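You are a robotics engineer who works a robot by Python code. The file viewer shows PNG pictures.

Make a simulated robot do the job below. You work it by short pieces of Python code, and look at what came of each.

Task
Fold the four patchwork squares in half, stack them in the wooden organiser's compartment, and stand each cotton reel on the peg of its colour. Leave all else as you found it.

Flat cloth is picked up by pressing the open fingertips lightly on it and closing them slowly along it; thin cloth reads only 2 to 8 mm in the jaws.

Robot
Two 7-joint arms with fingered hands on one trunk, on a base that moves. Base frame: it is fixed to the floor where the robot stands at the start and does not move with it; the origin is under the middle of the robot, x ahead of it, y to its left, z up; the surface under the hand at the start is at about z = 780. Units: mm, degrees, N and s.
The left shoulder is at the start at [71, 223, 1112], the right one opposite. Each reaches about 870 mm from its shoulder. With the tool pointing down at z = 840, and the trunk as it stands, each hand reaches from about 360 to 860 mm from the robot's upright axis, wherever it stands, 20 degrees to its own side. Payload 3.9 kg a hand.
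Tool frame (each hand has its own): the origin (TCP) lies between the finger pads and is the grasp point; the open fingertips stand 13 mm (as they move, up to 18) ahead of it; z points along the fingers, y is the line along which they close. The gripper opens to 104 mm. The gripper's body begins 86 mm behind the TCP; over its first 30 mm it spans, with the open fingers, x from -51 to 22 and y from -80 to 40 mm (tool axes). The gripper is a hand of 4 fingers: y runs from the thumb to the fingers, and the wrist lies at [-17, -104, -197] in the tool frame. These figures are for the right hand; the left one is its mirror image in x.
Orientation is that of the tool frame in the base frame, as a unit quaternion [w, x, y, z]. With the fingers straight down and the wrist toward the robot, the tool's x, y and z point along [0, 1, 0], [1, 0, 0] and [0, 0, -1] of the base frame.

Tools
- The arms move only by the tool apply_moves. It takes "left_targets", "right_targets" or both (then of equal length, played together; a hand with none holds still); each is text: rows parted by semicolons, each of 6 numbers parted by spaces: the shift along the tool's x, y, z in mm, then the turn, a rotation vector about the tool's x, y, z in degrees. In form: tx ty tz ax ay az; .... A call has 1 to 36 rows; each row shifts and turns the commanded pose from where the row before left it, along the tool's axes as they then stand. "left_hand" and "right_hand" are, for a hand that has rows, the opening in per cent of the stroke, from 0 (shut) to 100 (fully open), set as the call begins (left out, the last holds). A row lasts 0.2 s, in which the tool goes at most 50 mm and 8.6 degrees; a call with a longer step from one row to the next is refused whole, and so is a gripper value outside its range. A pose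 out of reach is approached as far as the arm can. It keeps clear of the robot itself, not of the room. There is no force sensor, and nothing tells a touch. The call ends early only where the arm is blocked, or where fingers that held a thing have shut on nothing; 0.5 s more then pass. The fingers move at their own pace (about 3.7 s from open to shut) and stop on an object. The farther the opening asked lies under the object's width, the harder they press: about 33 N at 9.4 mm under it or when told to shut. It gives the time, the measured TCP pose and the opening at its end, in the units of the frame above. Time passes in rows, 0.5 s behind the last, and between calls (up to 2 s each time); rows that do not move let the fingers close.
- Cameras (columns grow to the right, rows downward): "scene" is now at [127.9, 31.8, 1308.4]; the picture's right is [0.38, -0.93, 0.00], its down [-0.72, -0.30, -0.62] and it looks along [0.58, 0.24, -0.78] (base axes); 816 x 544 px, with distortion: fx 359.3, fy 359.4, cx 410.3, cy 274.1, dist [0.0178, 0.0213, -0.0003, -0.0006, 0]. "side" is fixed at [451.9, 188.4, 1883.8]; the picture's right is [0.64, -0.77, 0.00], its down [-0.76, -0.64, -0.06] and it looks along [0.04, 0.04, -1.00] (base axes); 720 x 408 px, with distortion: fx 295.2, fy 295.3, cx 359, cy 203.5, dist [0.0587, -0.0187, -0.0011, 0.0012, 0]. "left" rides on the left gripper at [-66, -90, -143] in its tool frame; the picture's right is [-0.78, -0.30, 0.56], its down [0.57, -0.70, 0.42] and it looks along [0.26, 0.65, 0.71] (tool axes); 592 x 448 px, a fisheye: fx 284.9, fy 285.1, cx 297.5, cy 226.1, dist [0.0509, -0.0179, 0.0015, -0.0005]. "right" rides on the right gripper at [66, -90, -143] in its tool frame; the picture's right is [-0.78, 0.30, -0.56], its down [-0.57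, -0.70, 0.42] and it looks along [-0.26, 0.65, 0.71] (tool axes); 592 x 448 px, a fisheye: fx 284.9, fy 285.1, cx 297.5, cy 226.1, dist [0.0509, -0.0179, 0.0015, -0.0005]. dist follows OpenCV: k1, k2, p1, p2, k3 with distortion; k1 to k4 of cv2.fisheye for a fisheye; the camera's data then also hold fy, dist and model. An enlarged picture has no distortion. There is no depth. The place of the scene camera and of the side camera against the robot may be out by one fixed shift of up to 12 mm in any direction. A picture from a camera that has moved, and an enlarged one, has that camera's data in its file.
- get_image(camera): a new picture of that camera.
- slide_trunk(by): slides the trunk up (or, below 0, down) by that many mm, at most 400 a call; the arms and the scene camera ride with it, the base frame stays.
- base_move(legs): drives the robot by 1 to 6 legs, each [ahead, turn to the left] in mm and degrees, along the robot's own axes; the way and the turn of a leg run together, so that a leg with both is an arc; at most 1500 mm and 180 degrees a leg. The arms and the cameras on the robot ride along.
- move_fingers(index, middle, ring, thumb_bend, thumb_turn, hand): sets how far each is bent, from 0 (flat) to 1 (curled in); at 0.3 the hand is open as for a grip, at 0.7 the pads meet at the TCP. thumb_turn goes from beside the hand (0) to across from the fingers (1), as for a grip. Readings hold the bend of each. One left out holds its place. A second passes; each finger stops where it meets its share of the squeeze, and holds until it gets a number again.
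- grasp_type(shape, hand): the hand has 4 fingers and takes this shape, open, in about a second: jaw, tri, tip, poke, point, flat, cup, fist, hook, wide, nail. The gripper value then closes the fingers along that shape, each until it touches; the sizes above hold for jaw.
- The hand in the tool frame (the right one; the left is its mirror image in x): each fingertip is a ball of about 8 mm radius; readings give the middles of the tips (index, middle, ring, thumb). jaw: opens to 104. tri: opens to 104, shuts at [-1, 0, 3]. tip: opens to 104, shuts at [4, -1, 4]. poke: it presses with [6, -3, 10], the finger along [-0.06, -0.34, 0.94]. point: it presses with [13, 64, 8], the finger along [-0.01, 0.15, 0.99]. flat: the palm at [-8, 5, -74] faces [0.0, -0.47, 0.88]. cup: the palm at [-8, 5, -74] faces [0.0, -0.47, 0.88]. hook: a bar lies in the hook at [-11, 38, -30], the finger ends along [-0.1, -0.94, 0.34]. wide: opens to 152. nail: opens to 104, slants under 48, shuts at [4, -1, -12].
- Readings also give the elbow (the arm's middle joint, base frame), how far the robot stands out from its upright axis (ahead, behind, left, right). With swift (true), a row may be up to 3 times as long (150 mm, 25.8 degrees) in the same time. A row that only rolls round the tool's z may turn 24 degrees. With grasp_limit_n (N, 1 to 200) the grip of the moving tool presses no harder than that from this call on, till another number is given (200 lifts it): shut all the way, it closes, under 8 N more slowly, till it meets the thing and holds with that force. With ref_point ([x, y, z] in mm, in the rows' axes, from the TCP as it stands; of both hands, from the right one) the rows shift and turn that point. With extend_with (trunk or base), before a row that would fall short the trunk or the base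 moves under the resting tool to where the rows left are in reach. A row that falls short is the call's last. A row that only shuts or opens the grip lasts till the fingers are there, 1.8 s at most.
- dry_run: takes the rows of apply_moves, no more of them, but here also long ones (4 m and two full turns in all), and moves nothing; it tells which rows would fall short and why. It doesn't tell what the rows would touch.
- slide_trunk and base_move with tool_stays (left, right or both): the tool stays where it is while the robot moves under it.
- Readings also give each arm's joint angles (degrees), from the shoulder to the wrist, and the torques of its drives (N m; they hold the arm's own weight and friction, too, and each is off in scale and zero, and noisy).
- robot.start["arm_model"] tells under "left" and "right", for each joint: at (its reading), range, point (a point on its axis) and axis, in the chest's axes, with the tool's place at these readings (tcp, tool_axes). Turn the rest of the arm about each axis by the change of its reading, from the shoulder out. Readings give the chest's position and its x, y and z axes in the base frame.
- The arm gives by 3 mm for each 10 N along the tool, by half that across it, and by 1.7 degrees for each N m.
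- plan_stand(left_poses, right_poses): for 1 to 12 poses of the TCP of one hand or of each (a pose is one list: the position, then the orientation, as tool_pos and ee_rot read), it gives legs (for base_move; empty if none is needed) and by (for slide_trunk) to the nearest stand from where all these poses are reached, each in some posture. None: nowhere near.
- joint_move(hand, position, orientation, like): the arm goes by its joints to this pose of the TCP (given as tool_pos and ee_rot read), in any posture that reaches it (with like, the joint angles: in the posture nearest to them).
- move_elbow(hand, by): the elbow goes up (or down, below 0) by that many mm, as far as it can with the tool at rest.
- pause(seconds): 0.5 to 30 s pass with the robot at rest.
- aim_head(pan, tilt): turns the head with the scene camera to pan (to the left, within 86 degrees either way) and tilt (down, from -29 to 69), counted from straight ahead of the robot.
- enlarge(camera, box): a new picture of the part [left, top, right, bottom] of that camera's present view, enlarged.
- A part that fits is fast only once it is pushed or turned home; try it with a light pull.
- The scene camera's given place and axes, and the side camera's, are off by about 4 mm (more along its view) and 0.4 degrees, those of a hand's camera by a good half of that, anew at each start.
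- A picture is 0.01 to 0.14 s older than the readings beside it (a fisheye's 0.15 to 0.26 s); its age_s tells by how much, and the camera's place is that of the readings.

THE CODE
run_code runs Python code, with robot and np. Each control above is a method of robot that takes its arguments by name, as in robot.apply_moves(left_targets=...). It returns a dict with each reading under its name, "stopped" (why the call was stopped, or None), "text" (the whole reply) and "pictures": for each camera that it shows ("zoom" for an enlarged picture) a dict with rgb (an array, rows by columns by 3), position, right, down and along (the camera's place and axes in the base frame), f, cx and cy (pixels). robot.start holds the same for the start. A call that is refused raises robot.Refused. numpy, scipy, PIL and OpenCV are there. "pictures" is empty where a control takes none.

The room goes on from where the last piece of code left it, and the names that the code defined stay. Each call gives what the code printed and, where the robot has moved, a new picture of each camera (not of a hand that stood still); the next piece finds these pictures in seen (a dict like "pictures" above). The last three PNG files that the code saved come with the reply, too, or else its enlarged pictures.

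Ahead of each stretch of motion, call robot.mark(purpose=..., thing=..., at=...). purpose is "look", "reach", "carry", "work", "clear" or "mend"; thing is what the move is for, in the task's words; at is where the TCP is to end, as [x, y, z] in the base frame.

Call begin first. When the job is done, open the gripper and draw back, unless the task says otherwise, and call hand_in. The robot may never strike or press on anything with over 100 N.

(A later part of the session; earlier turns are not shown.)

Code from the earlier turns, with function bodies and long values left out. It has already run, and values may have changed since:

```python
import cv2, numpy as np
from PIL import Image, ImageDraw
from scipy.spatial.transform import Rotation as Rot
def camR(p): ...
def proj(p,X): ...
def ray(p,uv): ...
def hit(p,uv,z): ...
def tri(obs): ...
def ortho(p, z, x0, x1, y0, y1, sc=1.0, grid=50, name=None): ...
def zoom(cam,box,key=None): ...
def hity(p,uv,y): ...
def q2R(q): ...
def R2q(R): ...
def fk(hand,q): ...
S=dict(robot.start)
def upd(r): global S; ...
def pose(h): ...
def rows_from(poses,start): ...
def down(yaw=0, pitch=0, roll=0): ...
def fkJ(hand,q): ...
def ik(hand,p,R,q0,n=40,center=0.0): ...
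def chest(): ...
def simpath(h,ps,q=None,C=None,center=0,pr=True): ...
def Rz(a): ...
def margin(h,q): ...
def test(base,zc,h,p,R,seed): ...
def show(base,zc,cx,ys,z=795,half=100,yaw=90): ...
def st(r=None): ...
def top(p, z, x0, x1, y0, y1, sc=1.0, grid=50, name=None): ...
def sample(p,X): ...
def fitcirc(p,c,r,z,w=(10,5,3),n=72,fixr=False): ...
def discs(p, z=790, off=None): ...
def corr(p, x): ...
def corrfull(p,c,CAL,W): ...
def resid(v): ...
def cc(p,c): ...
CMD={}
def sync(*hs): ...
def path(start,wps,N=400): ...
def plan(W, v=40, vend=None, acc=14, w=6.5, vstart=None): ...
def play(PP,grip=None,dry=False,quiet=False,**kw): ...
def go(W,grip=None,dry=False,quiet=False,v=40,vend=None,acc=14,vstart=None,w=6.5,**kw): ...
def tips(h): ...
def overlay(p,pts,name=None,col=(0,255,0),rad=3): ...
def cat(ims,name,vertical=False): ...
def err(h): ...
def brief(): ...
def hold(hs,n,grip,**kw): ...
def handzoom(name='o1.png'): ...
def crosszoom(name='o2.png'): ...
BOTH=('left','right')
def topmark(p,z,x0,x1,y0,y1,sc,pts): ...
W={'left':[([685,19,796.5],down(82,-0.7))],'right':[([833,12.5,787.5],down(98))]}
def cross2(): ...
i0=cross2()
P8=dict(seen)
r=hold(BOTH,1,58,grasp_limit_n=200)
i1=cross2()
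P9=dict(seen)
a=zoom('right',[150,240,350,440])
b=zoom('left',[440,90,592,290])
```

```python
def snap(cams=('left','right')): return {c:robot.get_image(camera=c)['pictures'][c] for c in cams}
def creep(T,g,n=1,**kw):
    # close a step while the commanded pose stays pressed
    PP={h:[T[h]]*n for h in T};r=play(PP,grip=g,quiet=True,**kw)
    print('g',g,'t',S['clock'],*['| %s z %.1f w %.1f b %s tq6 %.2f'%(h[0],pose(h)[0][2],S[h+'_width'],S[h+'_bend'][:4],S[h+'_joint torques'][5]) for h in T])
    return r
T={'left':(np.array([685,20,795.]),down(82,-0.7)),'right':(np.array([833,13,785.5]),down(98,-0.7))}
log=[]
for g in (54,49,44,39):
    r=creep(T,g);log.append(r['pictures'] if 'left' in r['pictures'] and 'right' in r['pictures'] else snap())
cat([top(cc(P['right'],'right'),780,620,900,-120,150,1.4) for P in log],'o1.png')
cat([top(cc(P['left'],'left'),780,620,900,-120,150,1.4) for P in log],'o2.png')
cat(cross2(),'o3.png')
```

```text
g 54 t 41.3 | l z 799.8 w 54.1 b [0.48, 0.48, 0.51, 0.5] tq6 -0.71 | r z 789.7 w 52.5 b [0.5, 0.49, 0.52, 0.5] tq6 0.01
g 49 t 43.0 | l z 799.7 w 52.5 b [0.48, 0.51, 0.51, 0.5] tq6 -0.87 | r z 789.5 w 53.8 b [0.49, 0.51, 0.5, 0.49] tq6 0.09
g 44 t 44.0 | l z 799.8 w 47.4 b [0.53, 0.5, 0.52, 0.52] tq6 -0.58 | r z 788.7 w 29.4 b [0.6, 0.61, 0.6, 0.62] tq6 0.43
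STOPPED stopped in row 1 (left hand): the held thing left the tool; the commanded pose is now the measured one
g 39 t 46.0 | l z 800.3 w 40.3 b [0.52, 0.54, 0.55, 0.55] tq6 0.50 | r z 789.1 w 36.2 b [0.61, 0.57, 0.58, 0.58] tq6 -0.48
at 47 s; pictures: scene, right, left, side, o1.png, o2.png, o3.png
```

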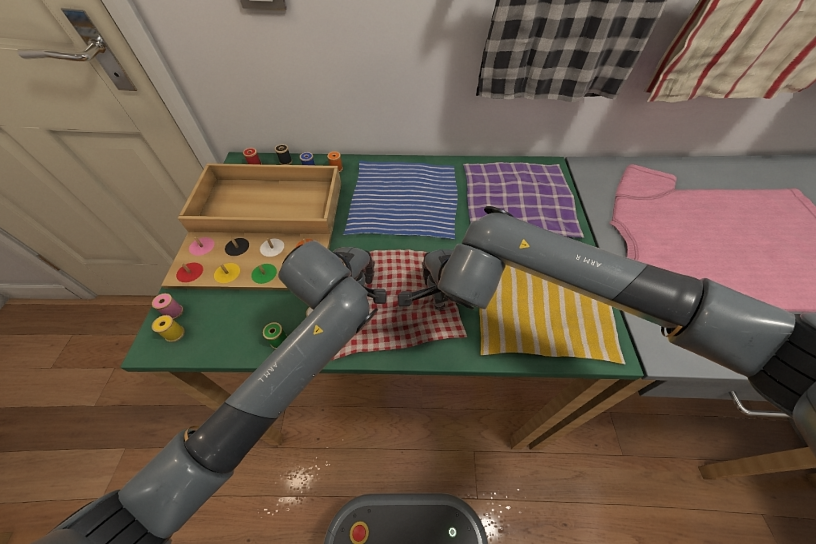

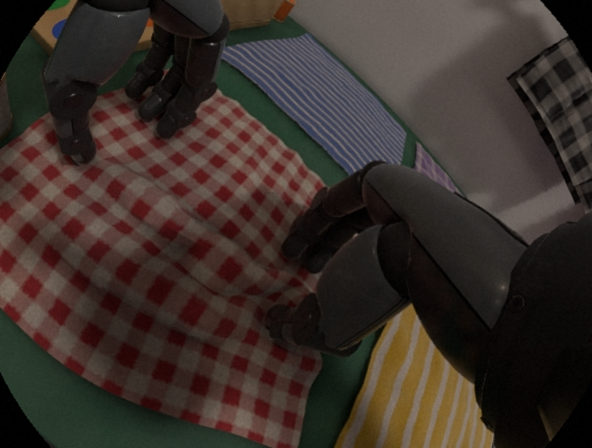

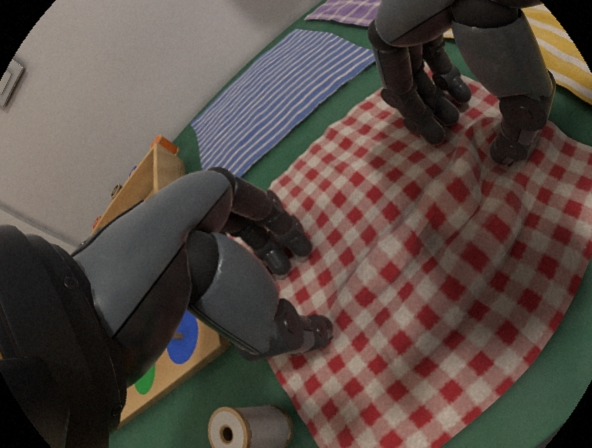

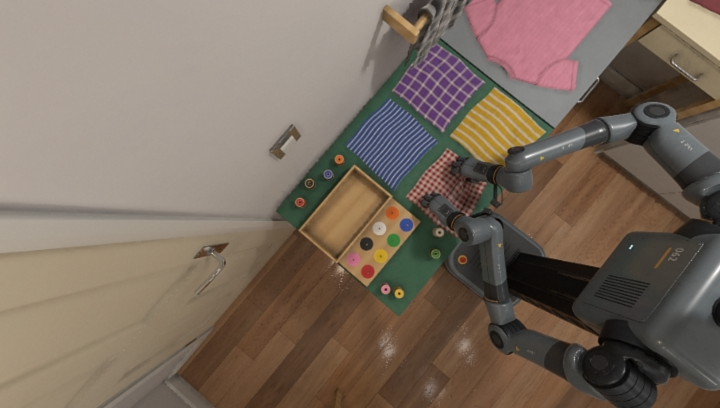

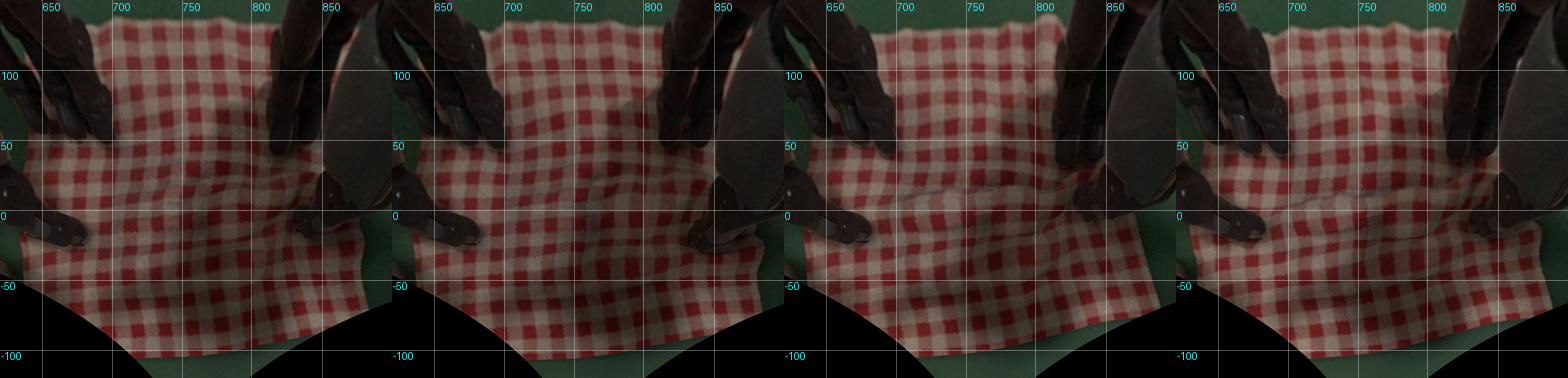

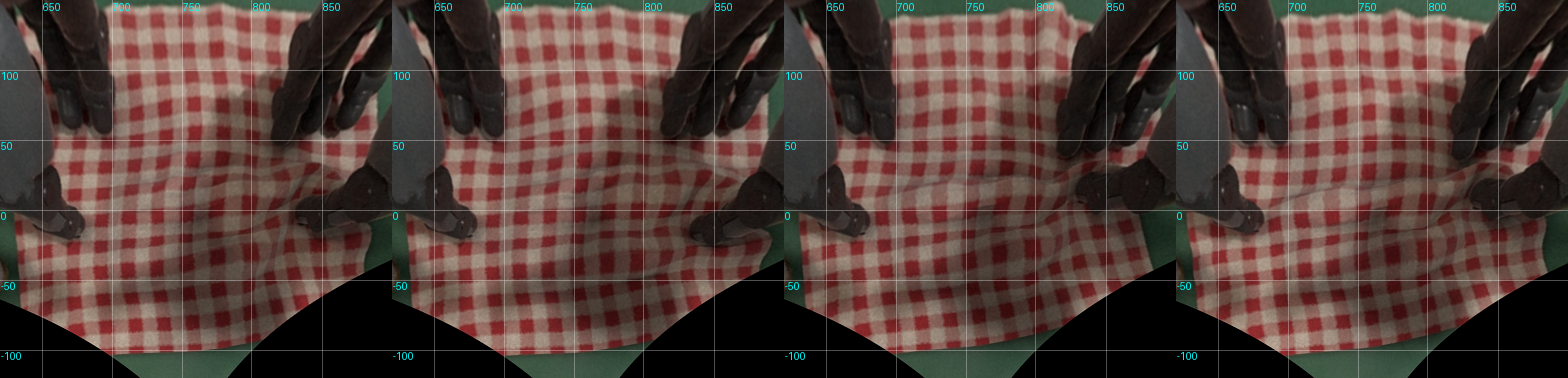

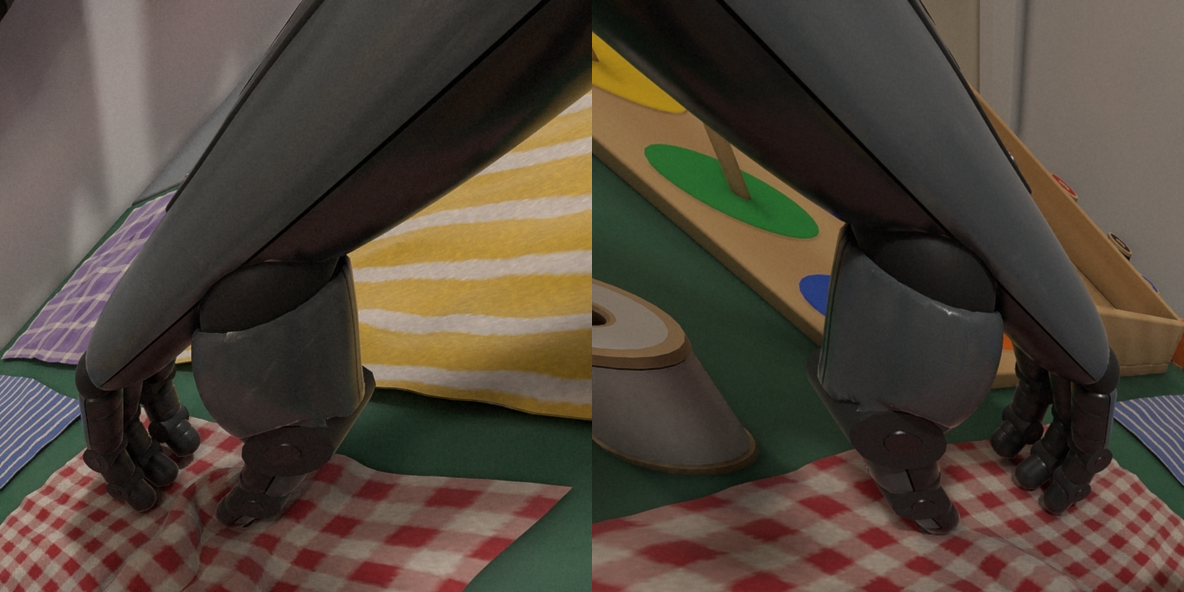

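```python
T={'left':(np.array([686,22,799.]),down(82,0)),'right':(np.array([833,13,787.5]),down(98,0))}
log=[snap()]
for g in (24,):
    r=creep(T,g,n=2);log.append(snap())
cat([top(cc(P['right'],'right'),780,620,900,-120,150,2) for P in log],'o1.png')
handzoom('o2.png');crosszoom('o3.png')
```

```text
STOPPED stopped in row 2 (left hand): the held thing left the tool; the commanded pose is now the measured one
g 24 t 48.5 | l z 800.2 w 24.6 b [0.59, 0.59, 0.61, 0.61] tq6 0.65 | r z 789.0 w 12.5 b [0.69, 0.67, 0.7, 0.66] tq6 -0.19
at 49 s; pictures: scene, right, left, side, o1.png, o2.png, o3.png
```

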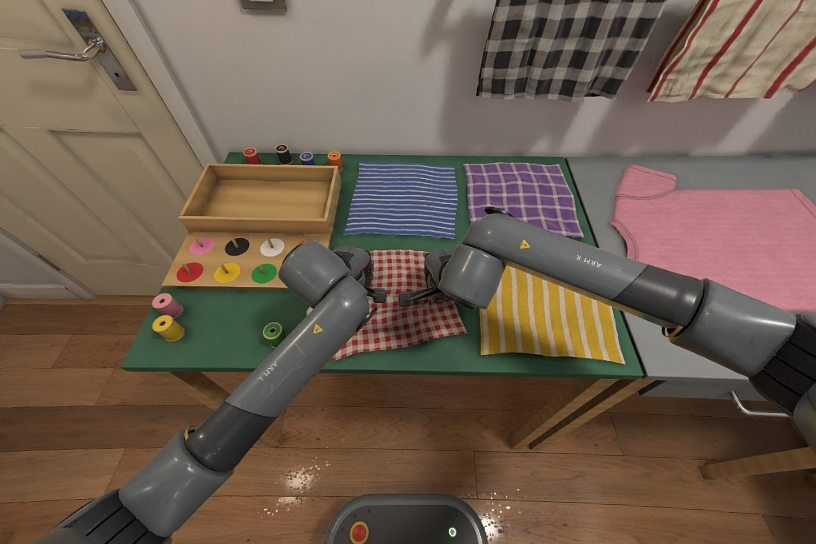

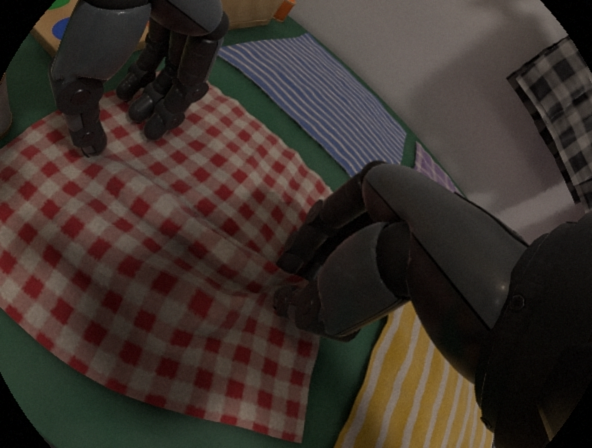

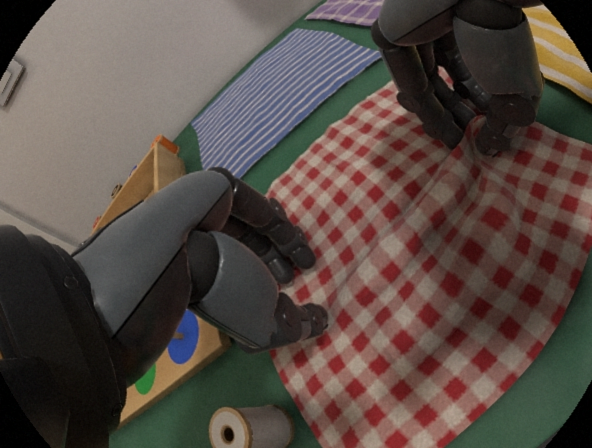

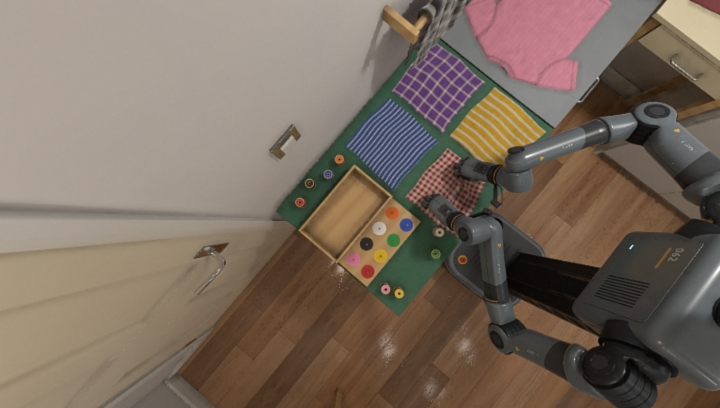

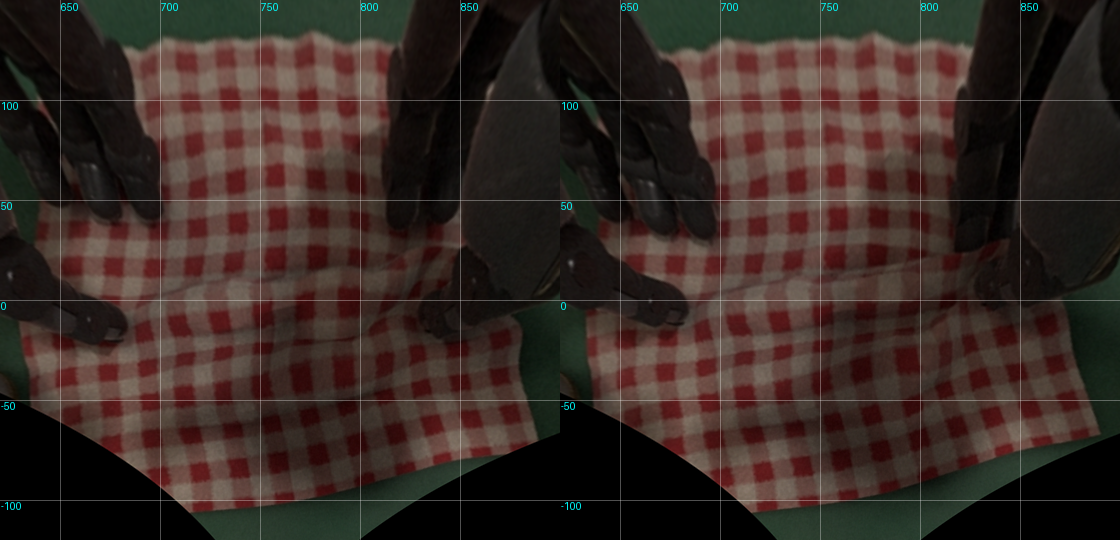

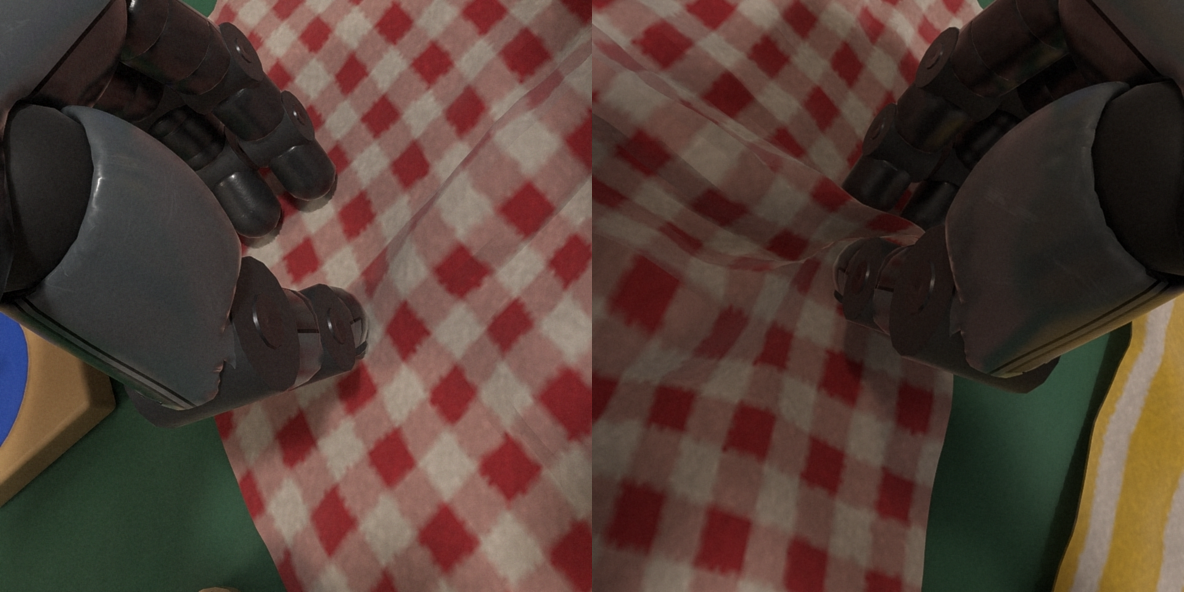

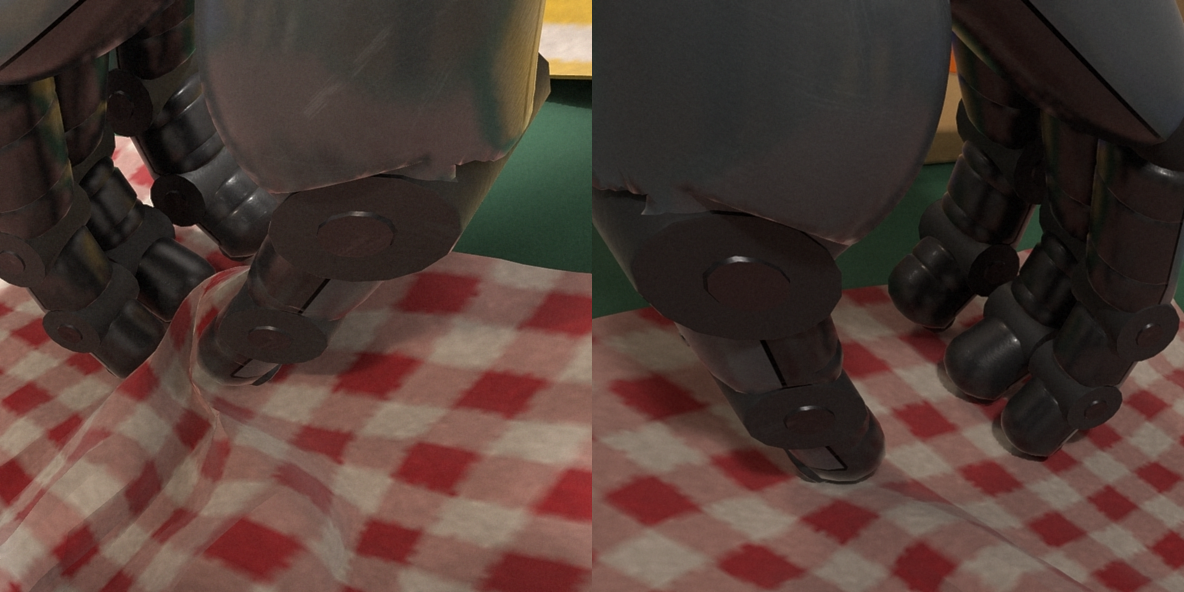

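```python
zL=zoom('left',[255,215,375,355]);zR=zoom('right',[60,60,200,190]);zR2=zoom('right',[235,215,355,345]);zL2=zoom('left',[405,70,535,190])
cat([Image.fromarray(z['rgb']) for z in(zL,zR)],'o1.png');cat([Image.fromarray(z['rgb']) for z in(zR2,zL2)],'o2.png')
print(zL['rgb'].shape,zR['rgb'].shape,tips('left'),tips('right'))
Pn=snap()
ims=[]
for z in(776,780,784):
    a=np.array(top(cc(Pn['left'],'left'),z,660,820,-90,140,2.5,grid=0)).astype(float);b=np.array(top(cc(Pn['right'],'right'),z,660,820,-90,140,2.5,grid=0)).astype(float)
    a=a[...,1]/a[...,1].mean()*110;b=b[...,1]/b[...,1].mean()*110
    ims.append(Image.fromarray(np.clip(np.dstack([a,b,b]),0,255).astype(np.uint8)))
cat(ims,'o3.png')
```

```text
(592, 592, 3) (592, 592, 3) [[698.2  40.6 796. ]
 [677.5  42.8 796.9]
 [657.5  44.5 799.5]
 [683.3  -0.6 797.9]] [[823.5  23.4 785.9]
 [841.3  27.6 786.3]
 [860.5  26.6 788.8]
 [833.    3.5 786.5]]
at 49 s; pictures: o1.png, o2.png, o3.png
```

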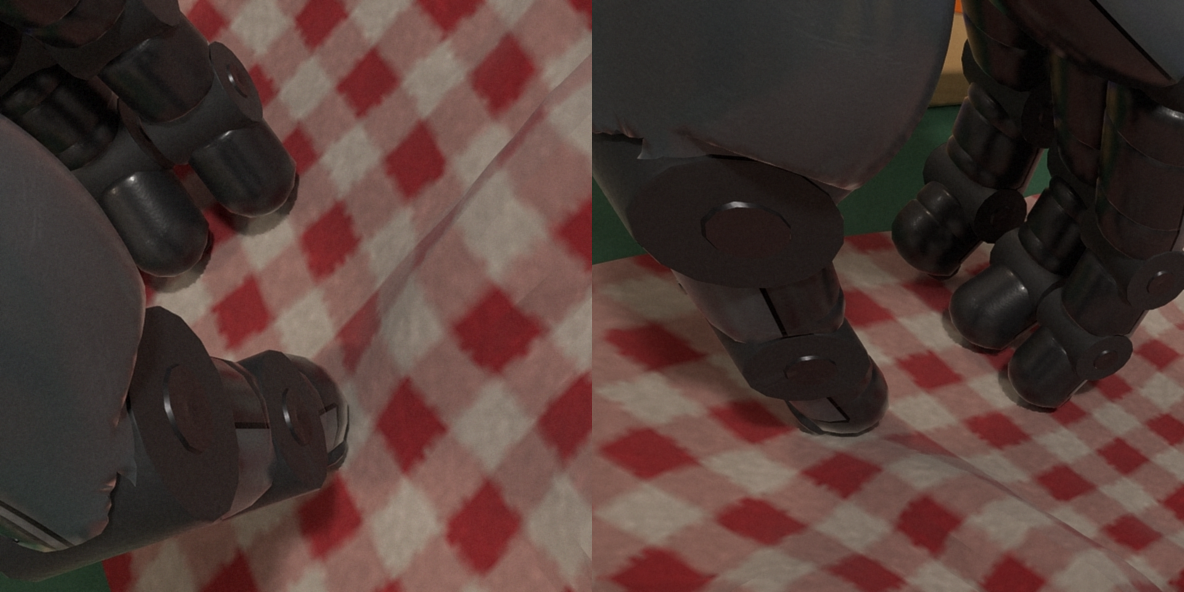

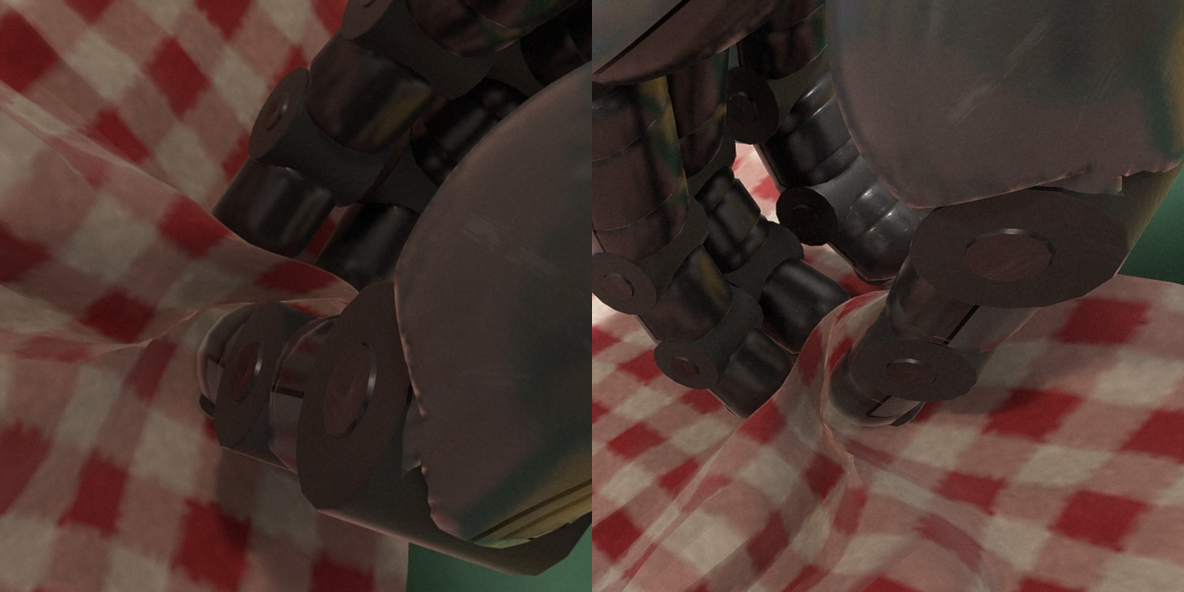

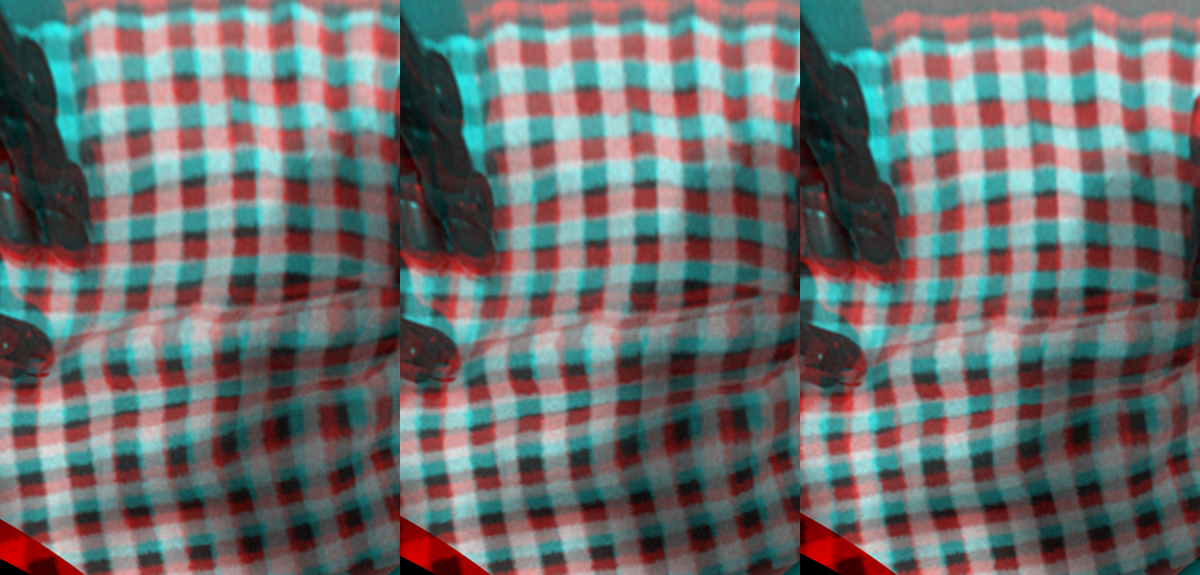

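```python
a=cc(zL,'left');b=cc(zR,'right')
print('index',tri([(a,(250,170)),(b,(454,373))]),'middle',tri([(a,(163,230)),(b,(393,314))]))
for u in[(240,312),(330,235)]:
    for w in[(280,310),(338,372),(406,430)]:
        print(u,w,tri([(a,u),(b,w)]))
for h in BOTH: print(h,np.degrees(Rot.from_matrix(T[h][1].T@pose(h)[1]).as_rotvec()))
```

```text
index (array([689.3,  44.3, 779.3]), array([2.2, 2.2])) middle (array([669. ,  45.3, 780.8]), array([2.8, 2.8]))
(240, 312) (280, 310) (array([690.5,  -4.2, 821.4]), array([2.7, 2.7]))
(240, 312) (338, 372) (array([670. ,  28.7, 768.1]), array([2.8, 2.8]))
(240, 312) (406, 430) (array([608.6, 129.4, 610. ]), array([0.5, 0.5]))
(330, 235) (280, 310) (array([714.4, -24.3, 852.5]), array([3.4, 3.4]))
(330, 235) (338, 372) (array([707.8,  -8.6, 826.7]), array([3.6, 3.6]))
(330, 235) (406, 430) (array([694.1,  25.3, 773.5]), array([2.9, 2.9]))
left [ 0.2 -0.1  0.1]
right [ 0.2  0.2 -0. ]
at 49 s; pictures: none, as the robot has not moved
```

```python
robot.mark(purpose='mend',thing='red patchwork square, left pinch again',at=[686,22,799])
PP={'left':[(np.array([686,22,800+z]),down(82)) for z in(3,6,8,9,9,9,9,9,9,8,7,6,5,4,3)],'right':[CMD['right']]*15}
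r=play(PP,grip={'left':100,'right':0},quiet=True);brief()
handzoom('o2.png')
```

```text
left cmd [686  22 803] err [ 0.   1.6 -1.8] w 103.0 bend [0.31, 0.3, 0.3, 0.3, 0.98] tq [10.31, -0.93, 3.72, 8.01, -1.07, 0.6, 0.0] tipz [3.1, 4.0, -0.4, 0.9]
right cmd [832.7  13.7 789. ] err [-0.1  0.2  0.5] w 1.6 bend [0.7, 0.71, 0.71, 0.69, 1.0] tq [12.18, 3.67, 6.61, 3.36, 0.3, -0.05, -0.05] tipz [3.5, 2.8, 0.1, -0.3]
at 53 s; pictures: scene, right, left, side, o2.png
```

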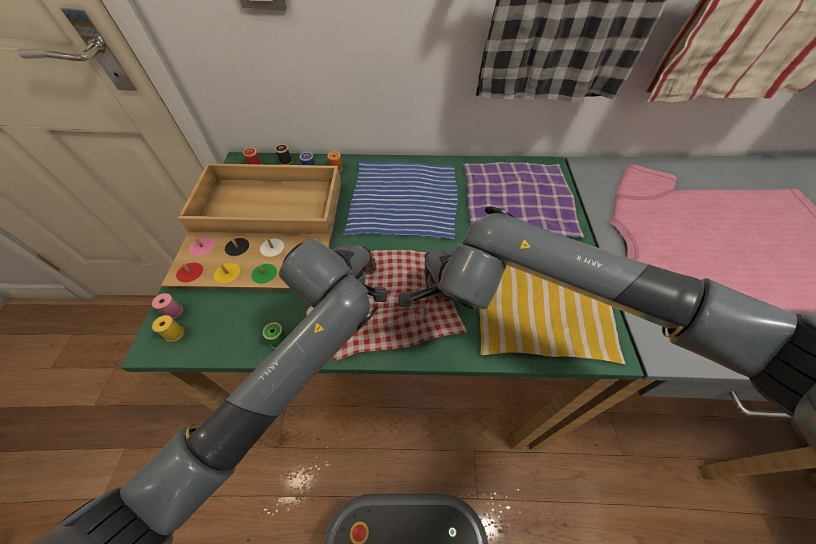

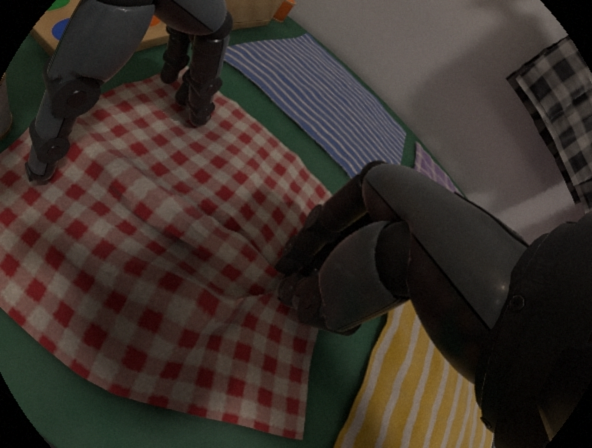

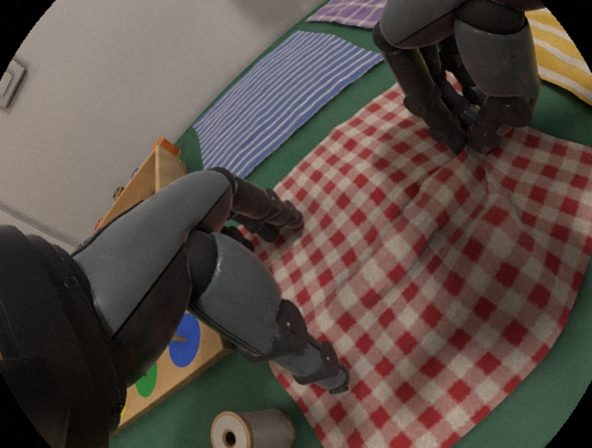

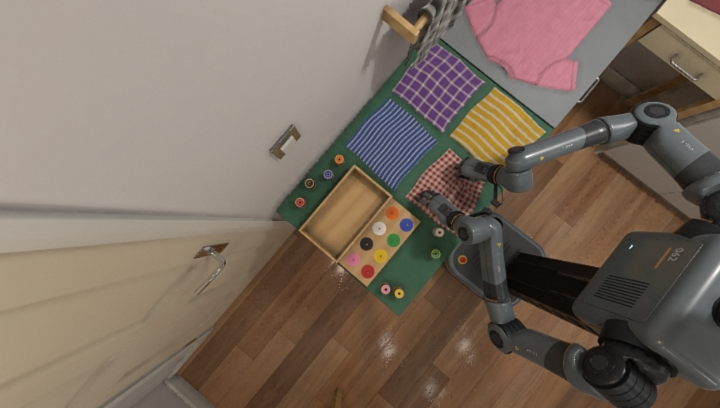

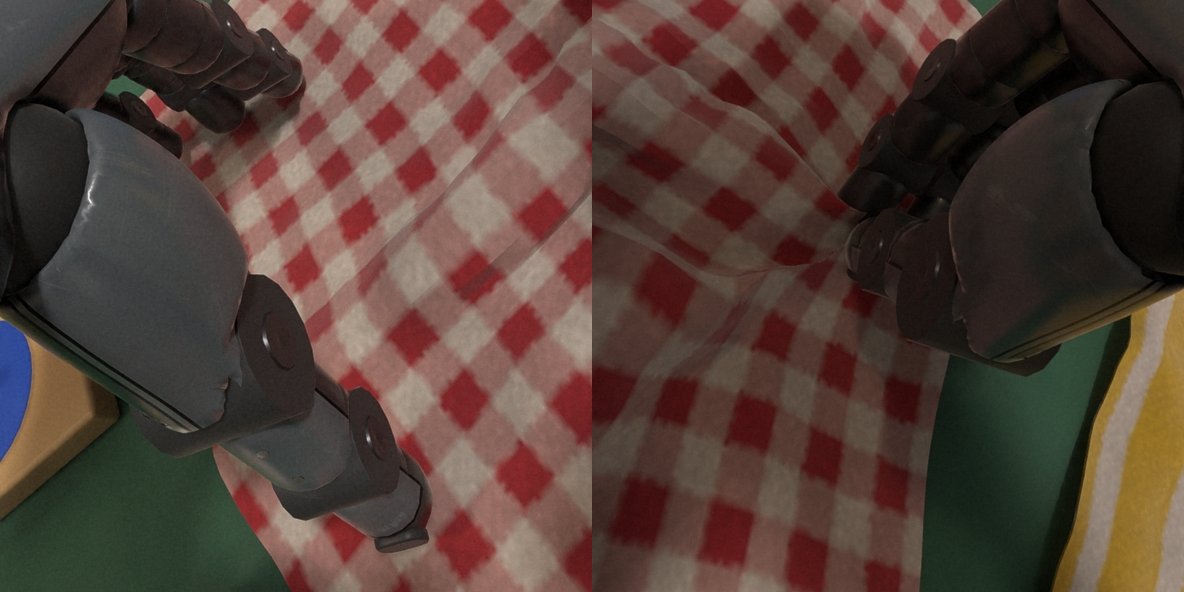

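```python
r=go({'left':[([686,21,797],down(82,-0.8))]},v=3,vend=2,quiet=True);brief()
def film(hs,g,n,cam,**kw):
    out=[]
    PP={h:[(CMD[h][0]+[0,0,-0.05],CMD[h][1]),CMD[h]] for h in hs}
    r=play(PP,grip=g,quiet=True,**kw)
    for i in range(n):
        r=robot.get_image(camera=cam);upd(r);out.append(r['pictures'][cam])
        print(S['clock'],*['| %s z %.1f w %.1f b %s tq6 %.2f'%(h[0],pose(h)[0][2],S[h+'_width'],S[h+'_bend'][:4],S[h+'_joint torques'][5]) for h in hs])
    return out
f0=robot.get_image(camera='right')['pictures']['right']
F=[f0]+film(['left'],0,16,'right',grasp_limit_n=7.5)
sel=[F[i] for i in np.linspace(0,len(F)-1,8).astype(int)]
ims=[top(cc(p,'right'),780,620,800,-110,150,1.8) for p in sel]
cat(ims[:4],'o1.png');cat(ims[4:],'o2.png')
```

```text
left cmd [686.  21. 797.] err [0.  2.4 2.5] w 102.7 bend [0.31, 0.3, 0.3, 0.3, 0.98] tq [7.07, -0.32, 1.92, 5.79, -0.37, 0.13, 0.02] tipz [3.1, 4.0, -0.4, 0.9]
right cmd [832.7  13.7 789. ] err [-0.1  0.   0.6] w 1.6 bend [0.7, 0.71, 0.71, 0.69, 1.0] tq [12.17, 3.63, 6.27, 3.33, 0.38, -0.12, -0.02] tipz [3.5, 2.8, 0.1, -0.3]
59.1 | l z 799.7 w 43.2 b [0.5, 0.38, 0.72, 0.64] tq6 0.01
59.1 | l z 799.7 w 43.2 b [0.5, 0.38, 0.72, 0.64] tq6 0.01
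59.1 | l z 799.7 w 43.2 b [0.5, 0.38, 0.72, 0.64] tq6 0.01
59.1 | l z 799.7 w 43.2 b [0.5, 0.38, 0.72, 0.64] tq6 0.01
59.1 | l z 799.7 w 43.2 b [0.5, 0.38, 0.72, 0.64] tq6 0.01
59.1 | l z 799.7 w 43.2 b [0.5, 0.38, 0.72, 0.64] tq6 0.01
59.1 | l z 799.7 w 43.2 b [0.5, 0.38, 0.72, 0.64] tq6 0.01
59.1 | l z 799.7 w 43.2 b [0.5, 0.38, 0.72, 0.64] tq6 0.01
59.1 | l z 799.7 w 43.2 b [0.5, 0.38, 0.72, 0.64] tq6 0.01
59.1 | l z 799.7 w 43.2 b [0.5, 0.38, 0.72, 0.64] tq6 0.01
59.1 | l z 799.7 w 43.2 b [0.5, 0.38, 0.72, 0.64] tq6 0.01
59.1 | l z 799.7 w 43.2 b [0.5, 0.38, 0.72, 0.64] tq6 0.01
59.1 | l z 799.7 w 43.2 b [0.5, 0.38, 0.72, 0.64] tq6 0.01
59.1 | l z 799.7 w 43.2 b [0.5, 0.38, 0.72, 0.64] tq6 0.01
59.1 | l z 799.7 w 43.2 b [0.5, 0.38, 0.72, 0.64] tq6 0.01
59.1 | l z 799.7 w 43.2 b [0.5, 0.38, 0.72, 0.64] tq6 0.01
at 59 s; pictures: scene, left, side, o1.png, o2.png
```

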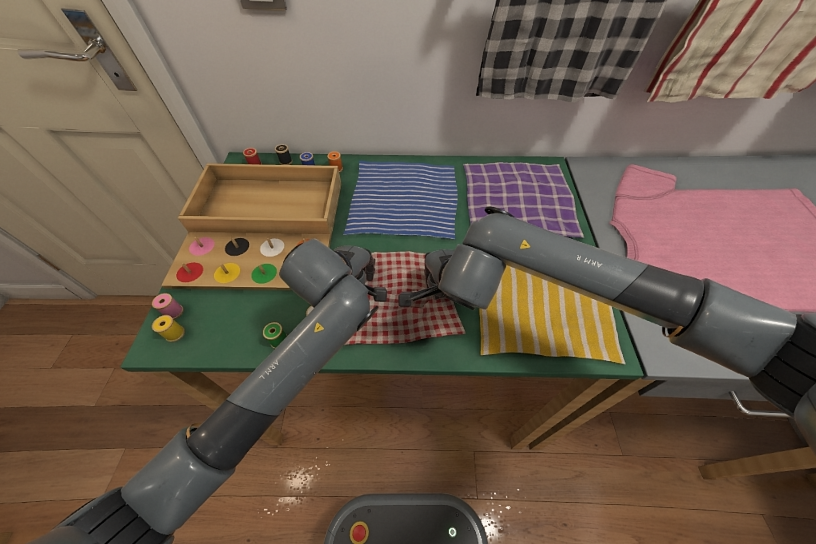

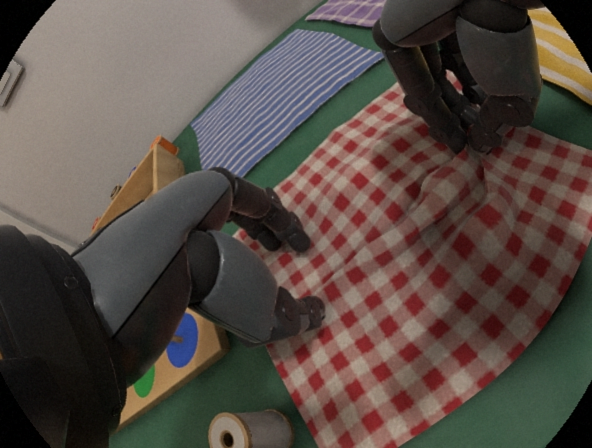

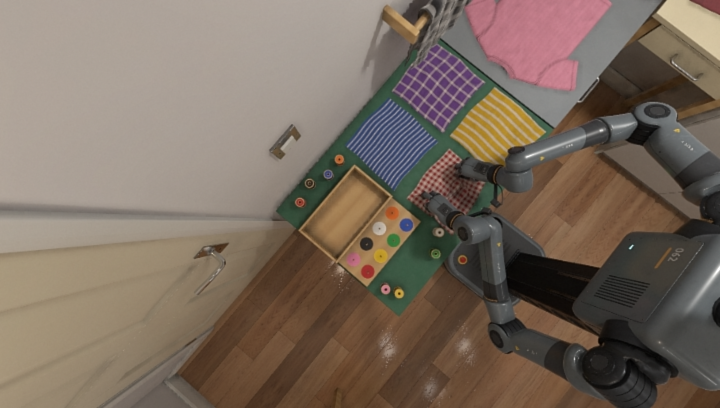

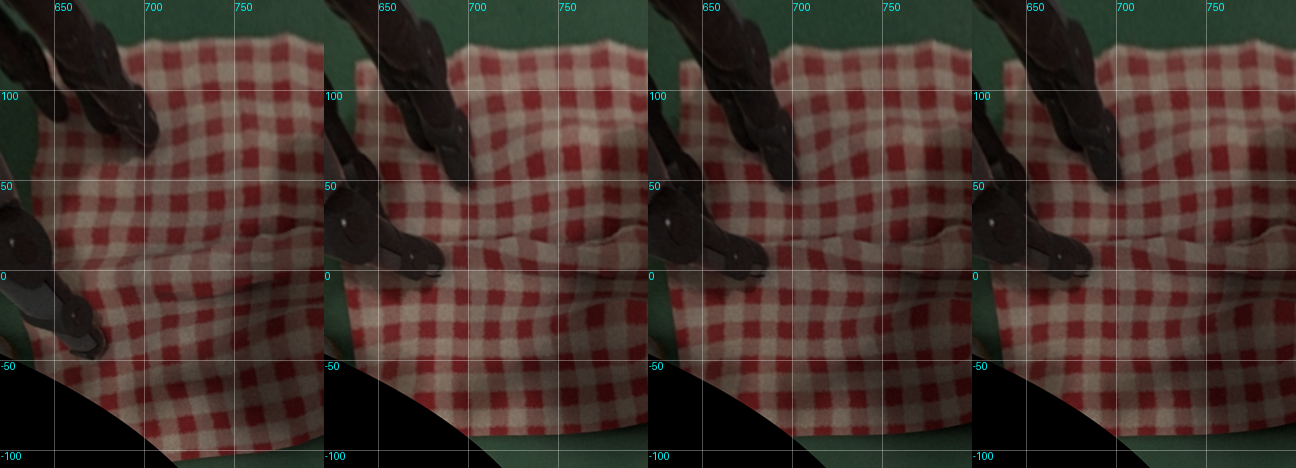

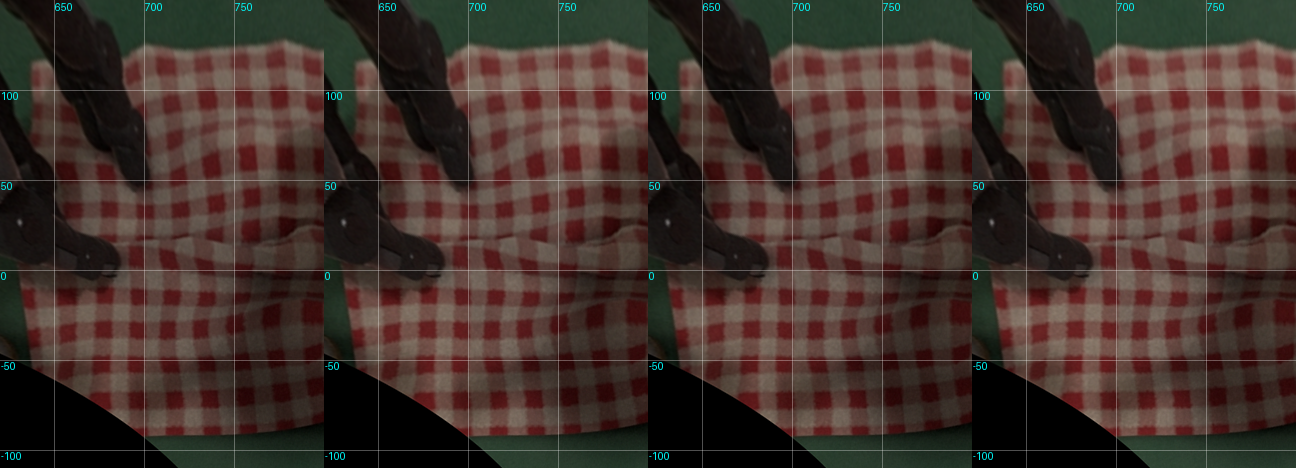

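```python
i0=crosszoom('o1.png')
r=hold(['left'],2,0,grasp_limit_n=200);brief()
handzoom('o2.png');crosszoom('o3.png')
```

```text
left cmd [686.  21. 797.] err [0.9 3.1 3.1] w 34.2 bend [0.56, 0.39, 0.56, 0.73, 1.0] tq [5.48, 0.73, 1.52, 5.28, -0.16, -0.46, -0.05] tipz [3.4, 4.1, 2.6, 0.4]
right cmd [832.7  13.7 789. ] err [-0.1  0.1  0.5] w 1.6 bend [0.7, 0.71, 0.71, 0.69, 1.0] tq [11.86, 4.13, 5.87, 3.48, 0.38, 0.01, 0.0] tipz [3.5, 2.8, 0.1, -0.3]
at 62 s; pictures: scene, left, side, o1.png, o2.png, o3.png
```

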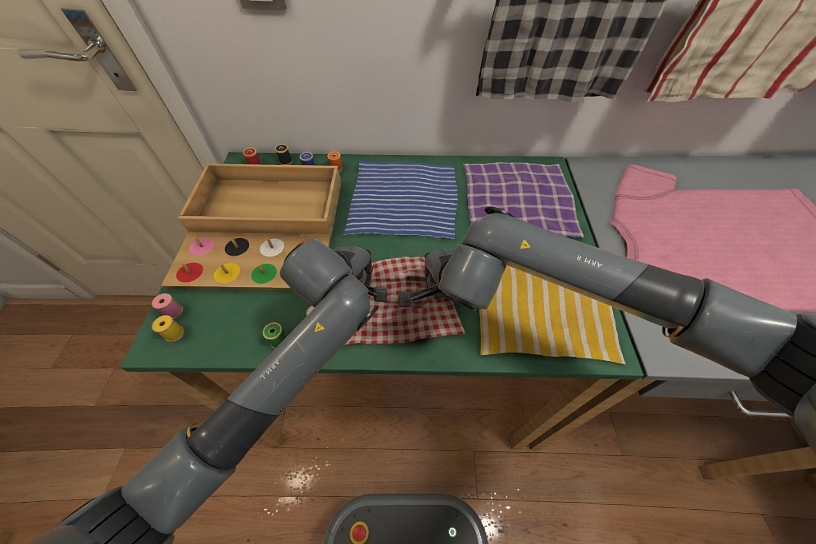

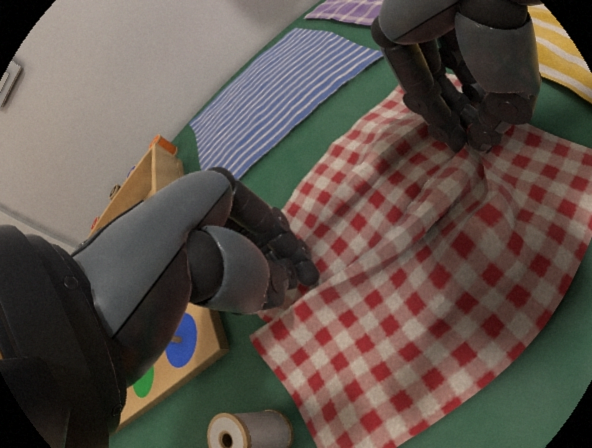

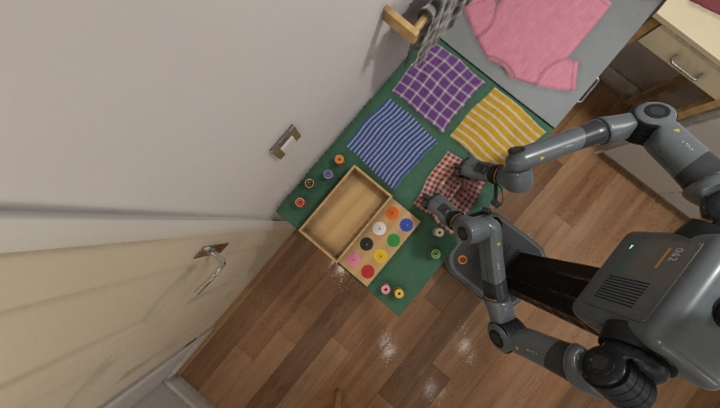

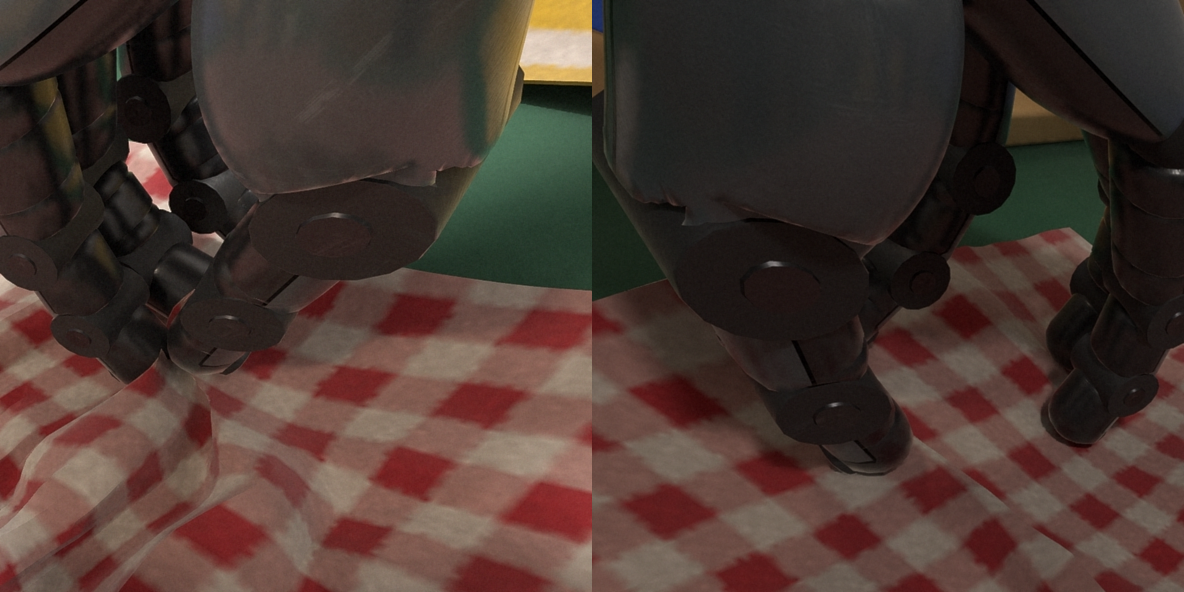

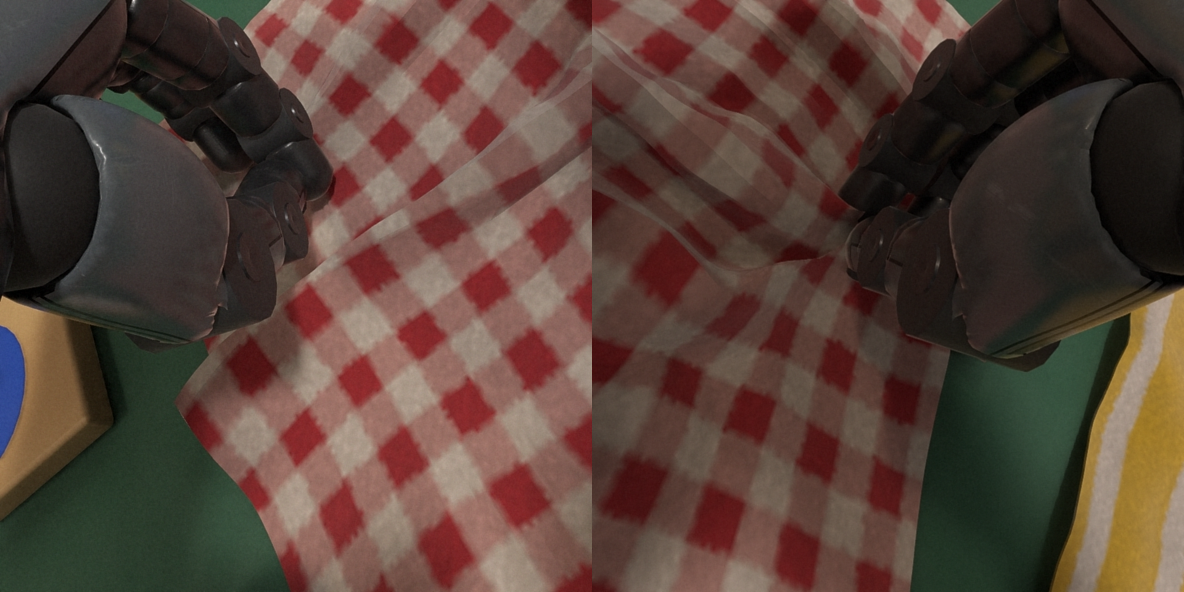

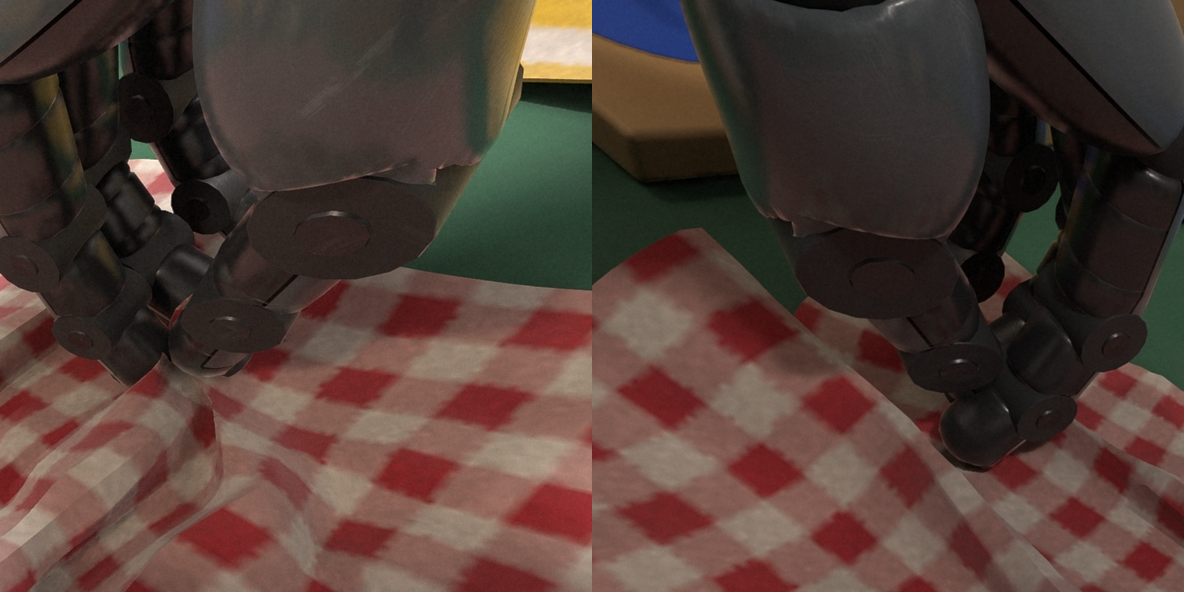

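```python
PP={'left':[(np.array([686,21,797+z]),down(82,0)) for z in(5,11,17,22,26,28,29,29)],'right':[(CMD['right'][0]+[0,0,z],CMD['right'][1]) for z in(1,3,7,12,18,23,27,29)]}
r=play(PP,grip={'left':65},quiet=True);brief()
handzoom('o2.png');crosszoom('o3.png')
Pn=snap();cat([top(cc(Pn[c],c),780,600,920,-130,160,1.8) for c in BOTH],'o1.png')
```

```text
left cmd [686  21 826] err [-0.1  2.3 -1.4] w 66.2 bend [0.44, 0.44, 0.44, 0.46, 0.99] tq [9.57, -0.64, 3.26, 7.78, -1.14, 0.66, 0.0] tipz [3.9, 3.6, -0.9, 3.2]
right cmd [832.7  13.7 818. ] err [ 0.7  0.6 -1. ] w 0.6 bend [0.7, 0.7, 0.71, 0.7, 1.0] tq [14.5, 3.94, 8.11, 3.66, 0.14, -0.46, -0.04] tipz [3.5, 2.8, 0.1, 1.6]
at 64 s; pictures: scene, right, left, side, o2.png, o3.png, o1.png
```

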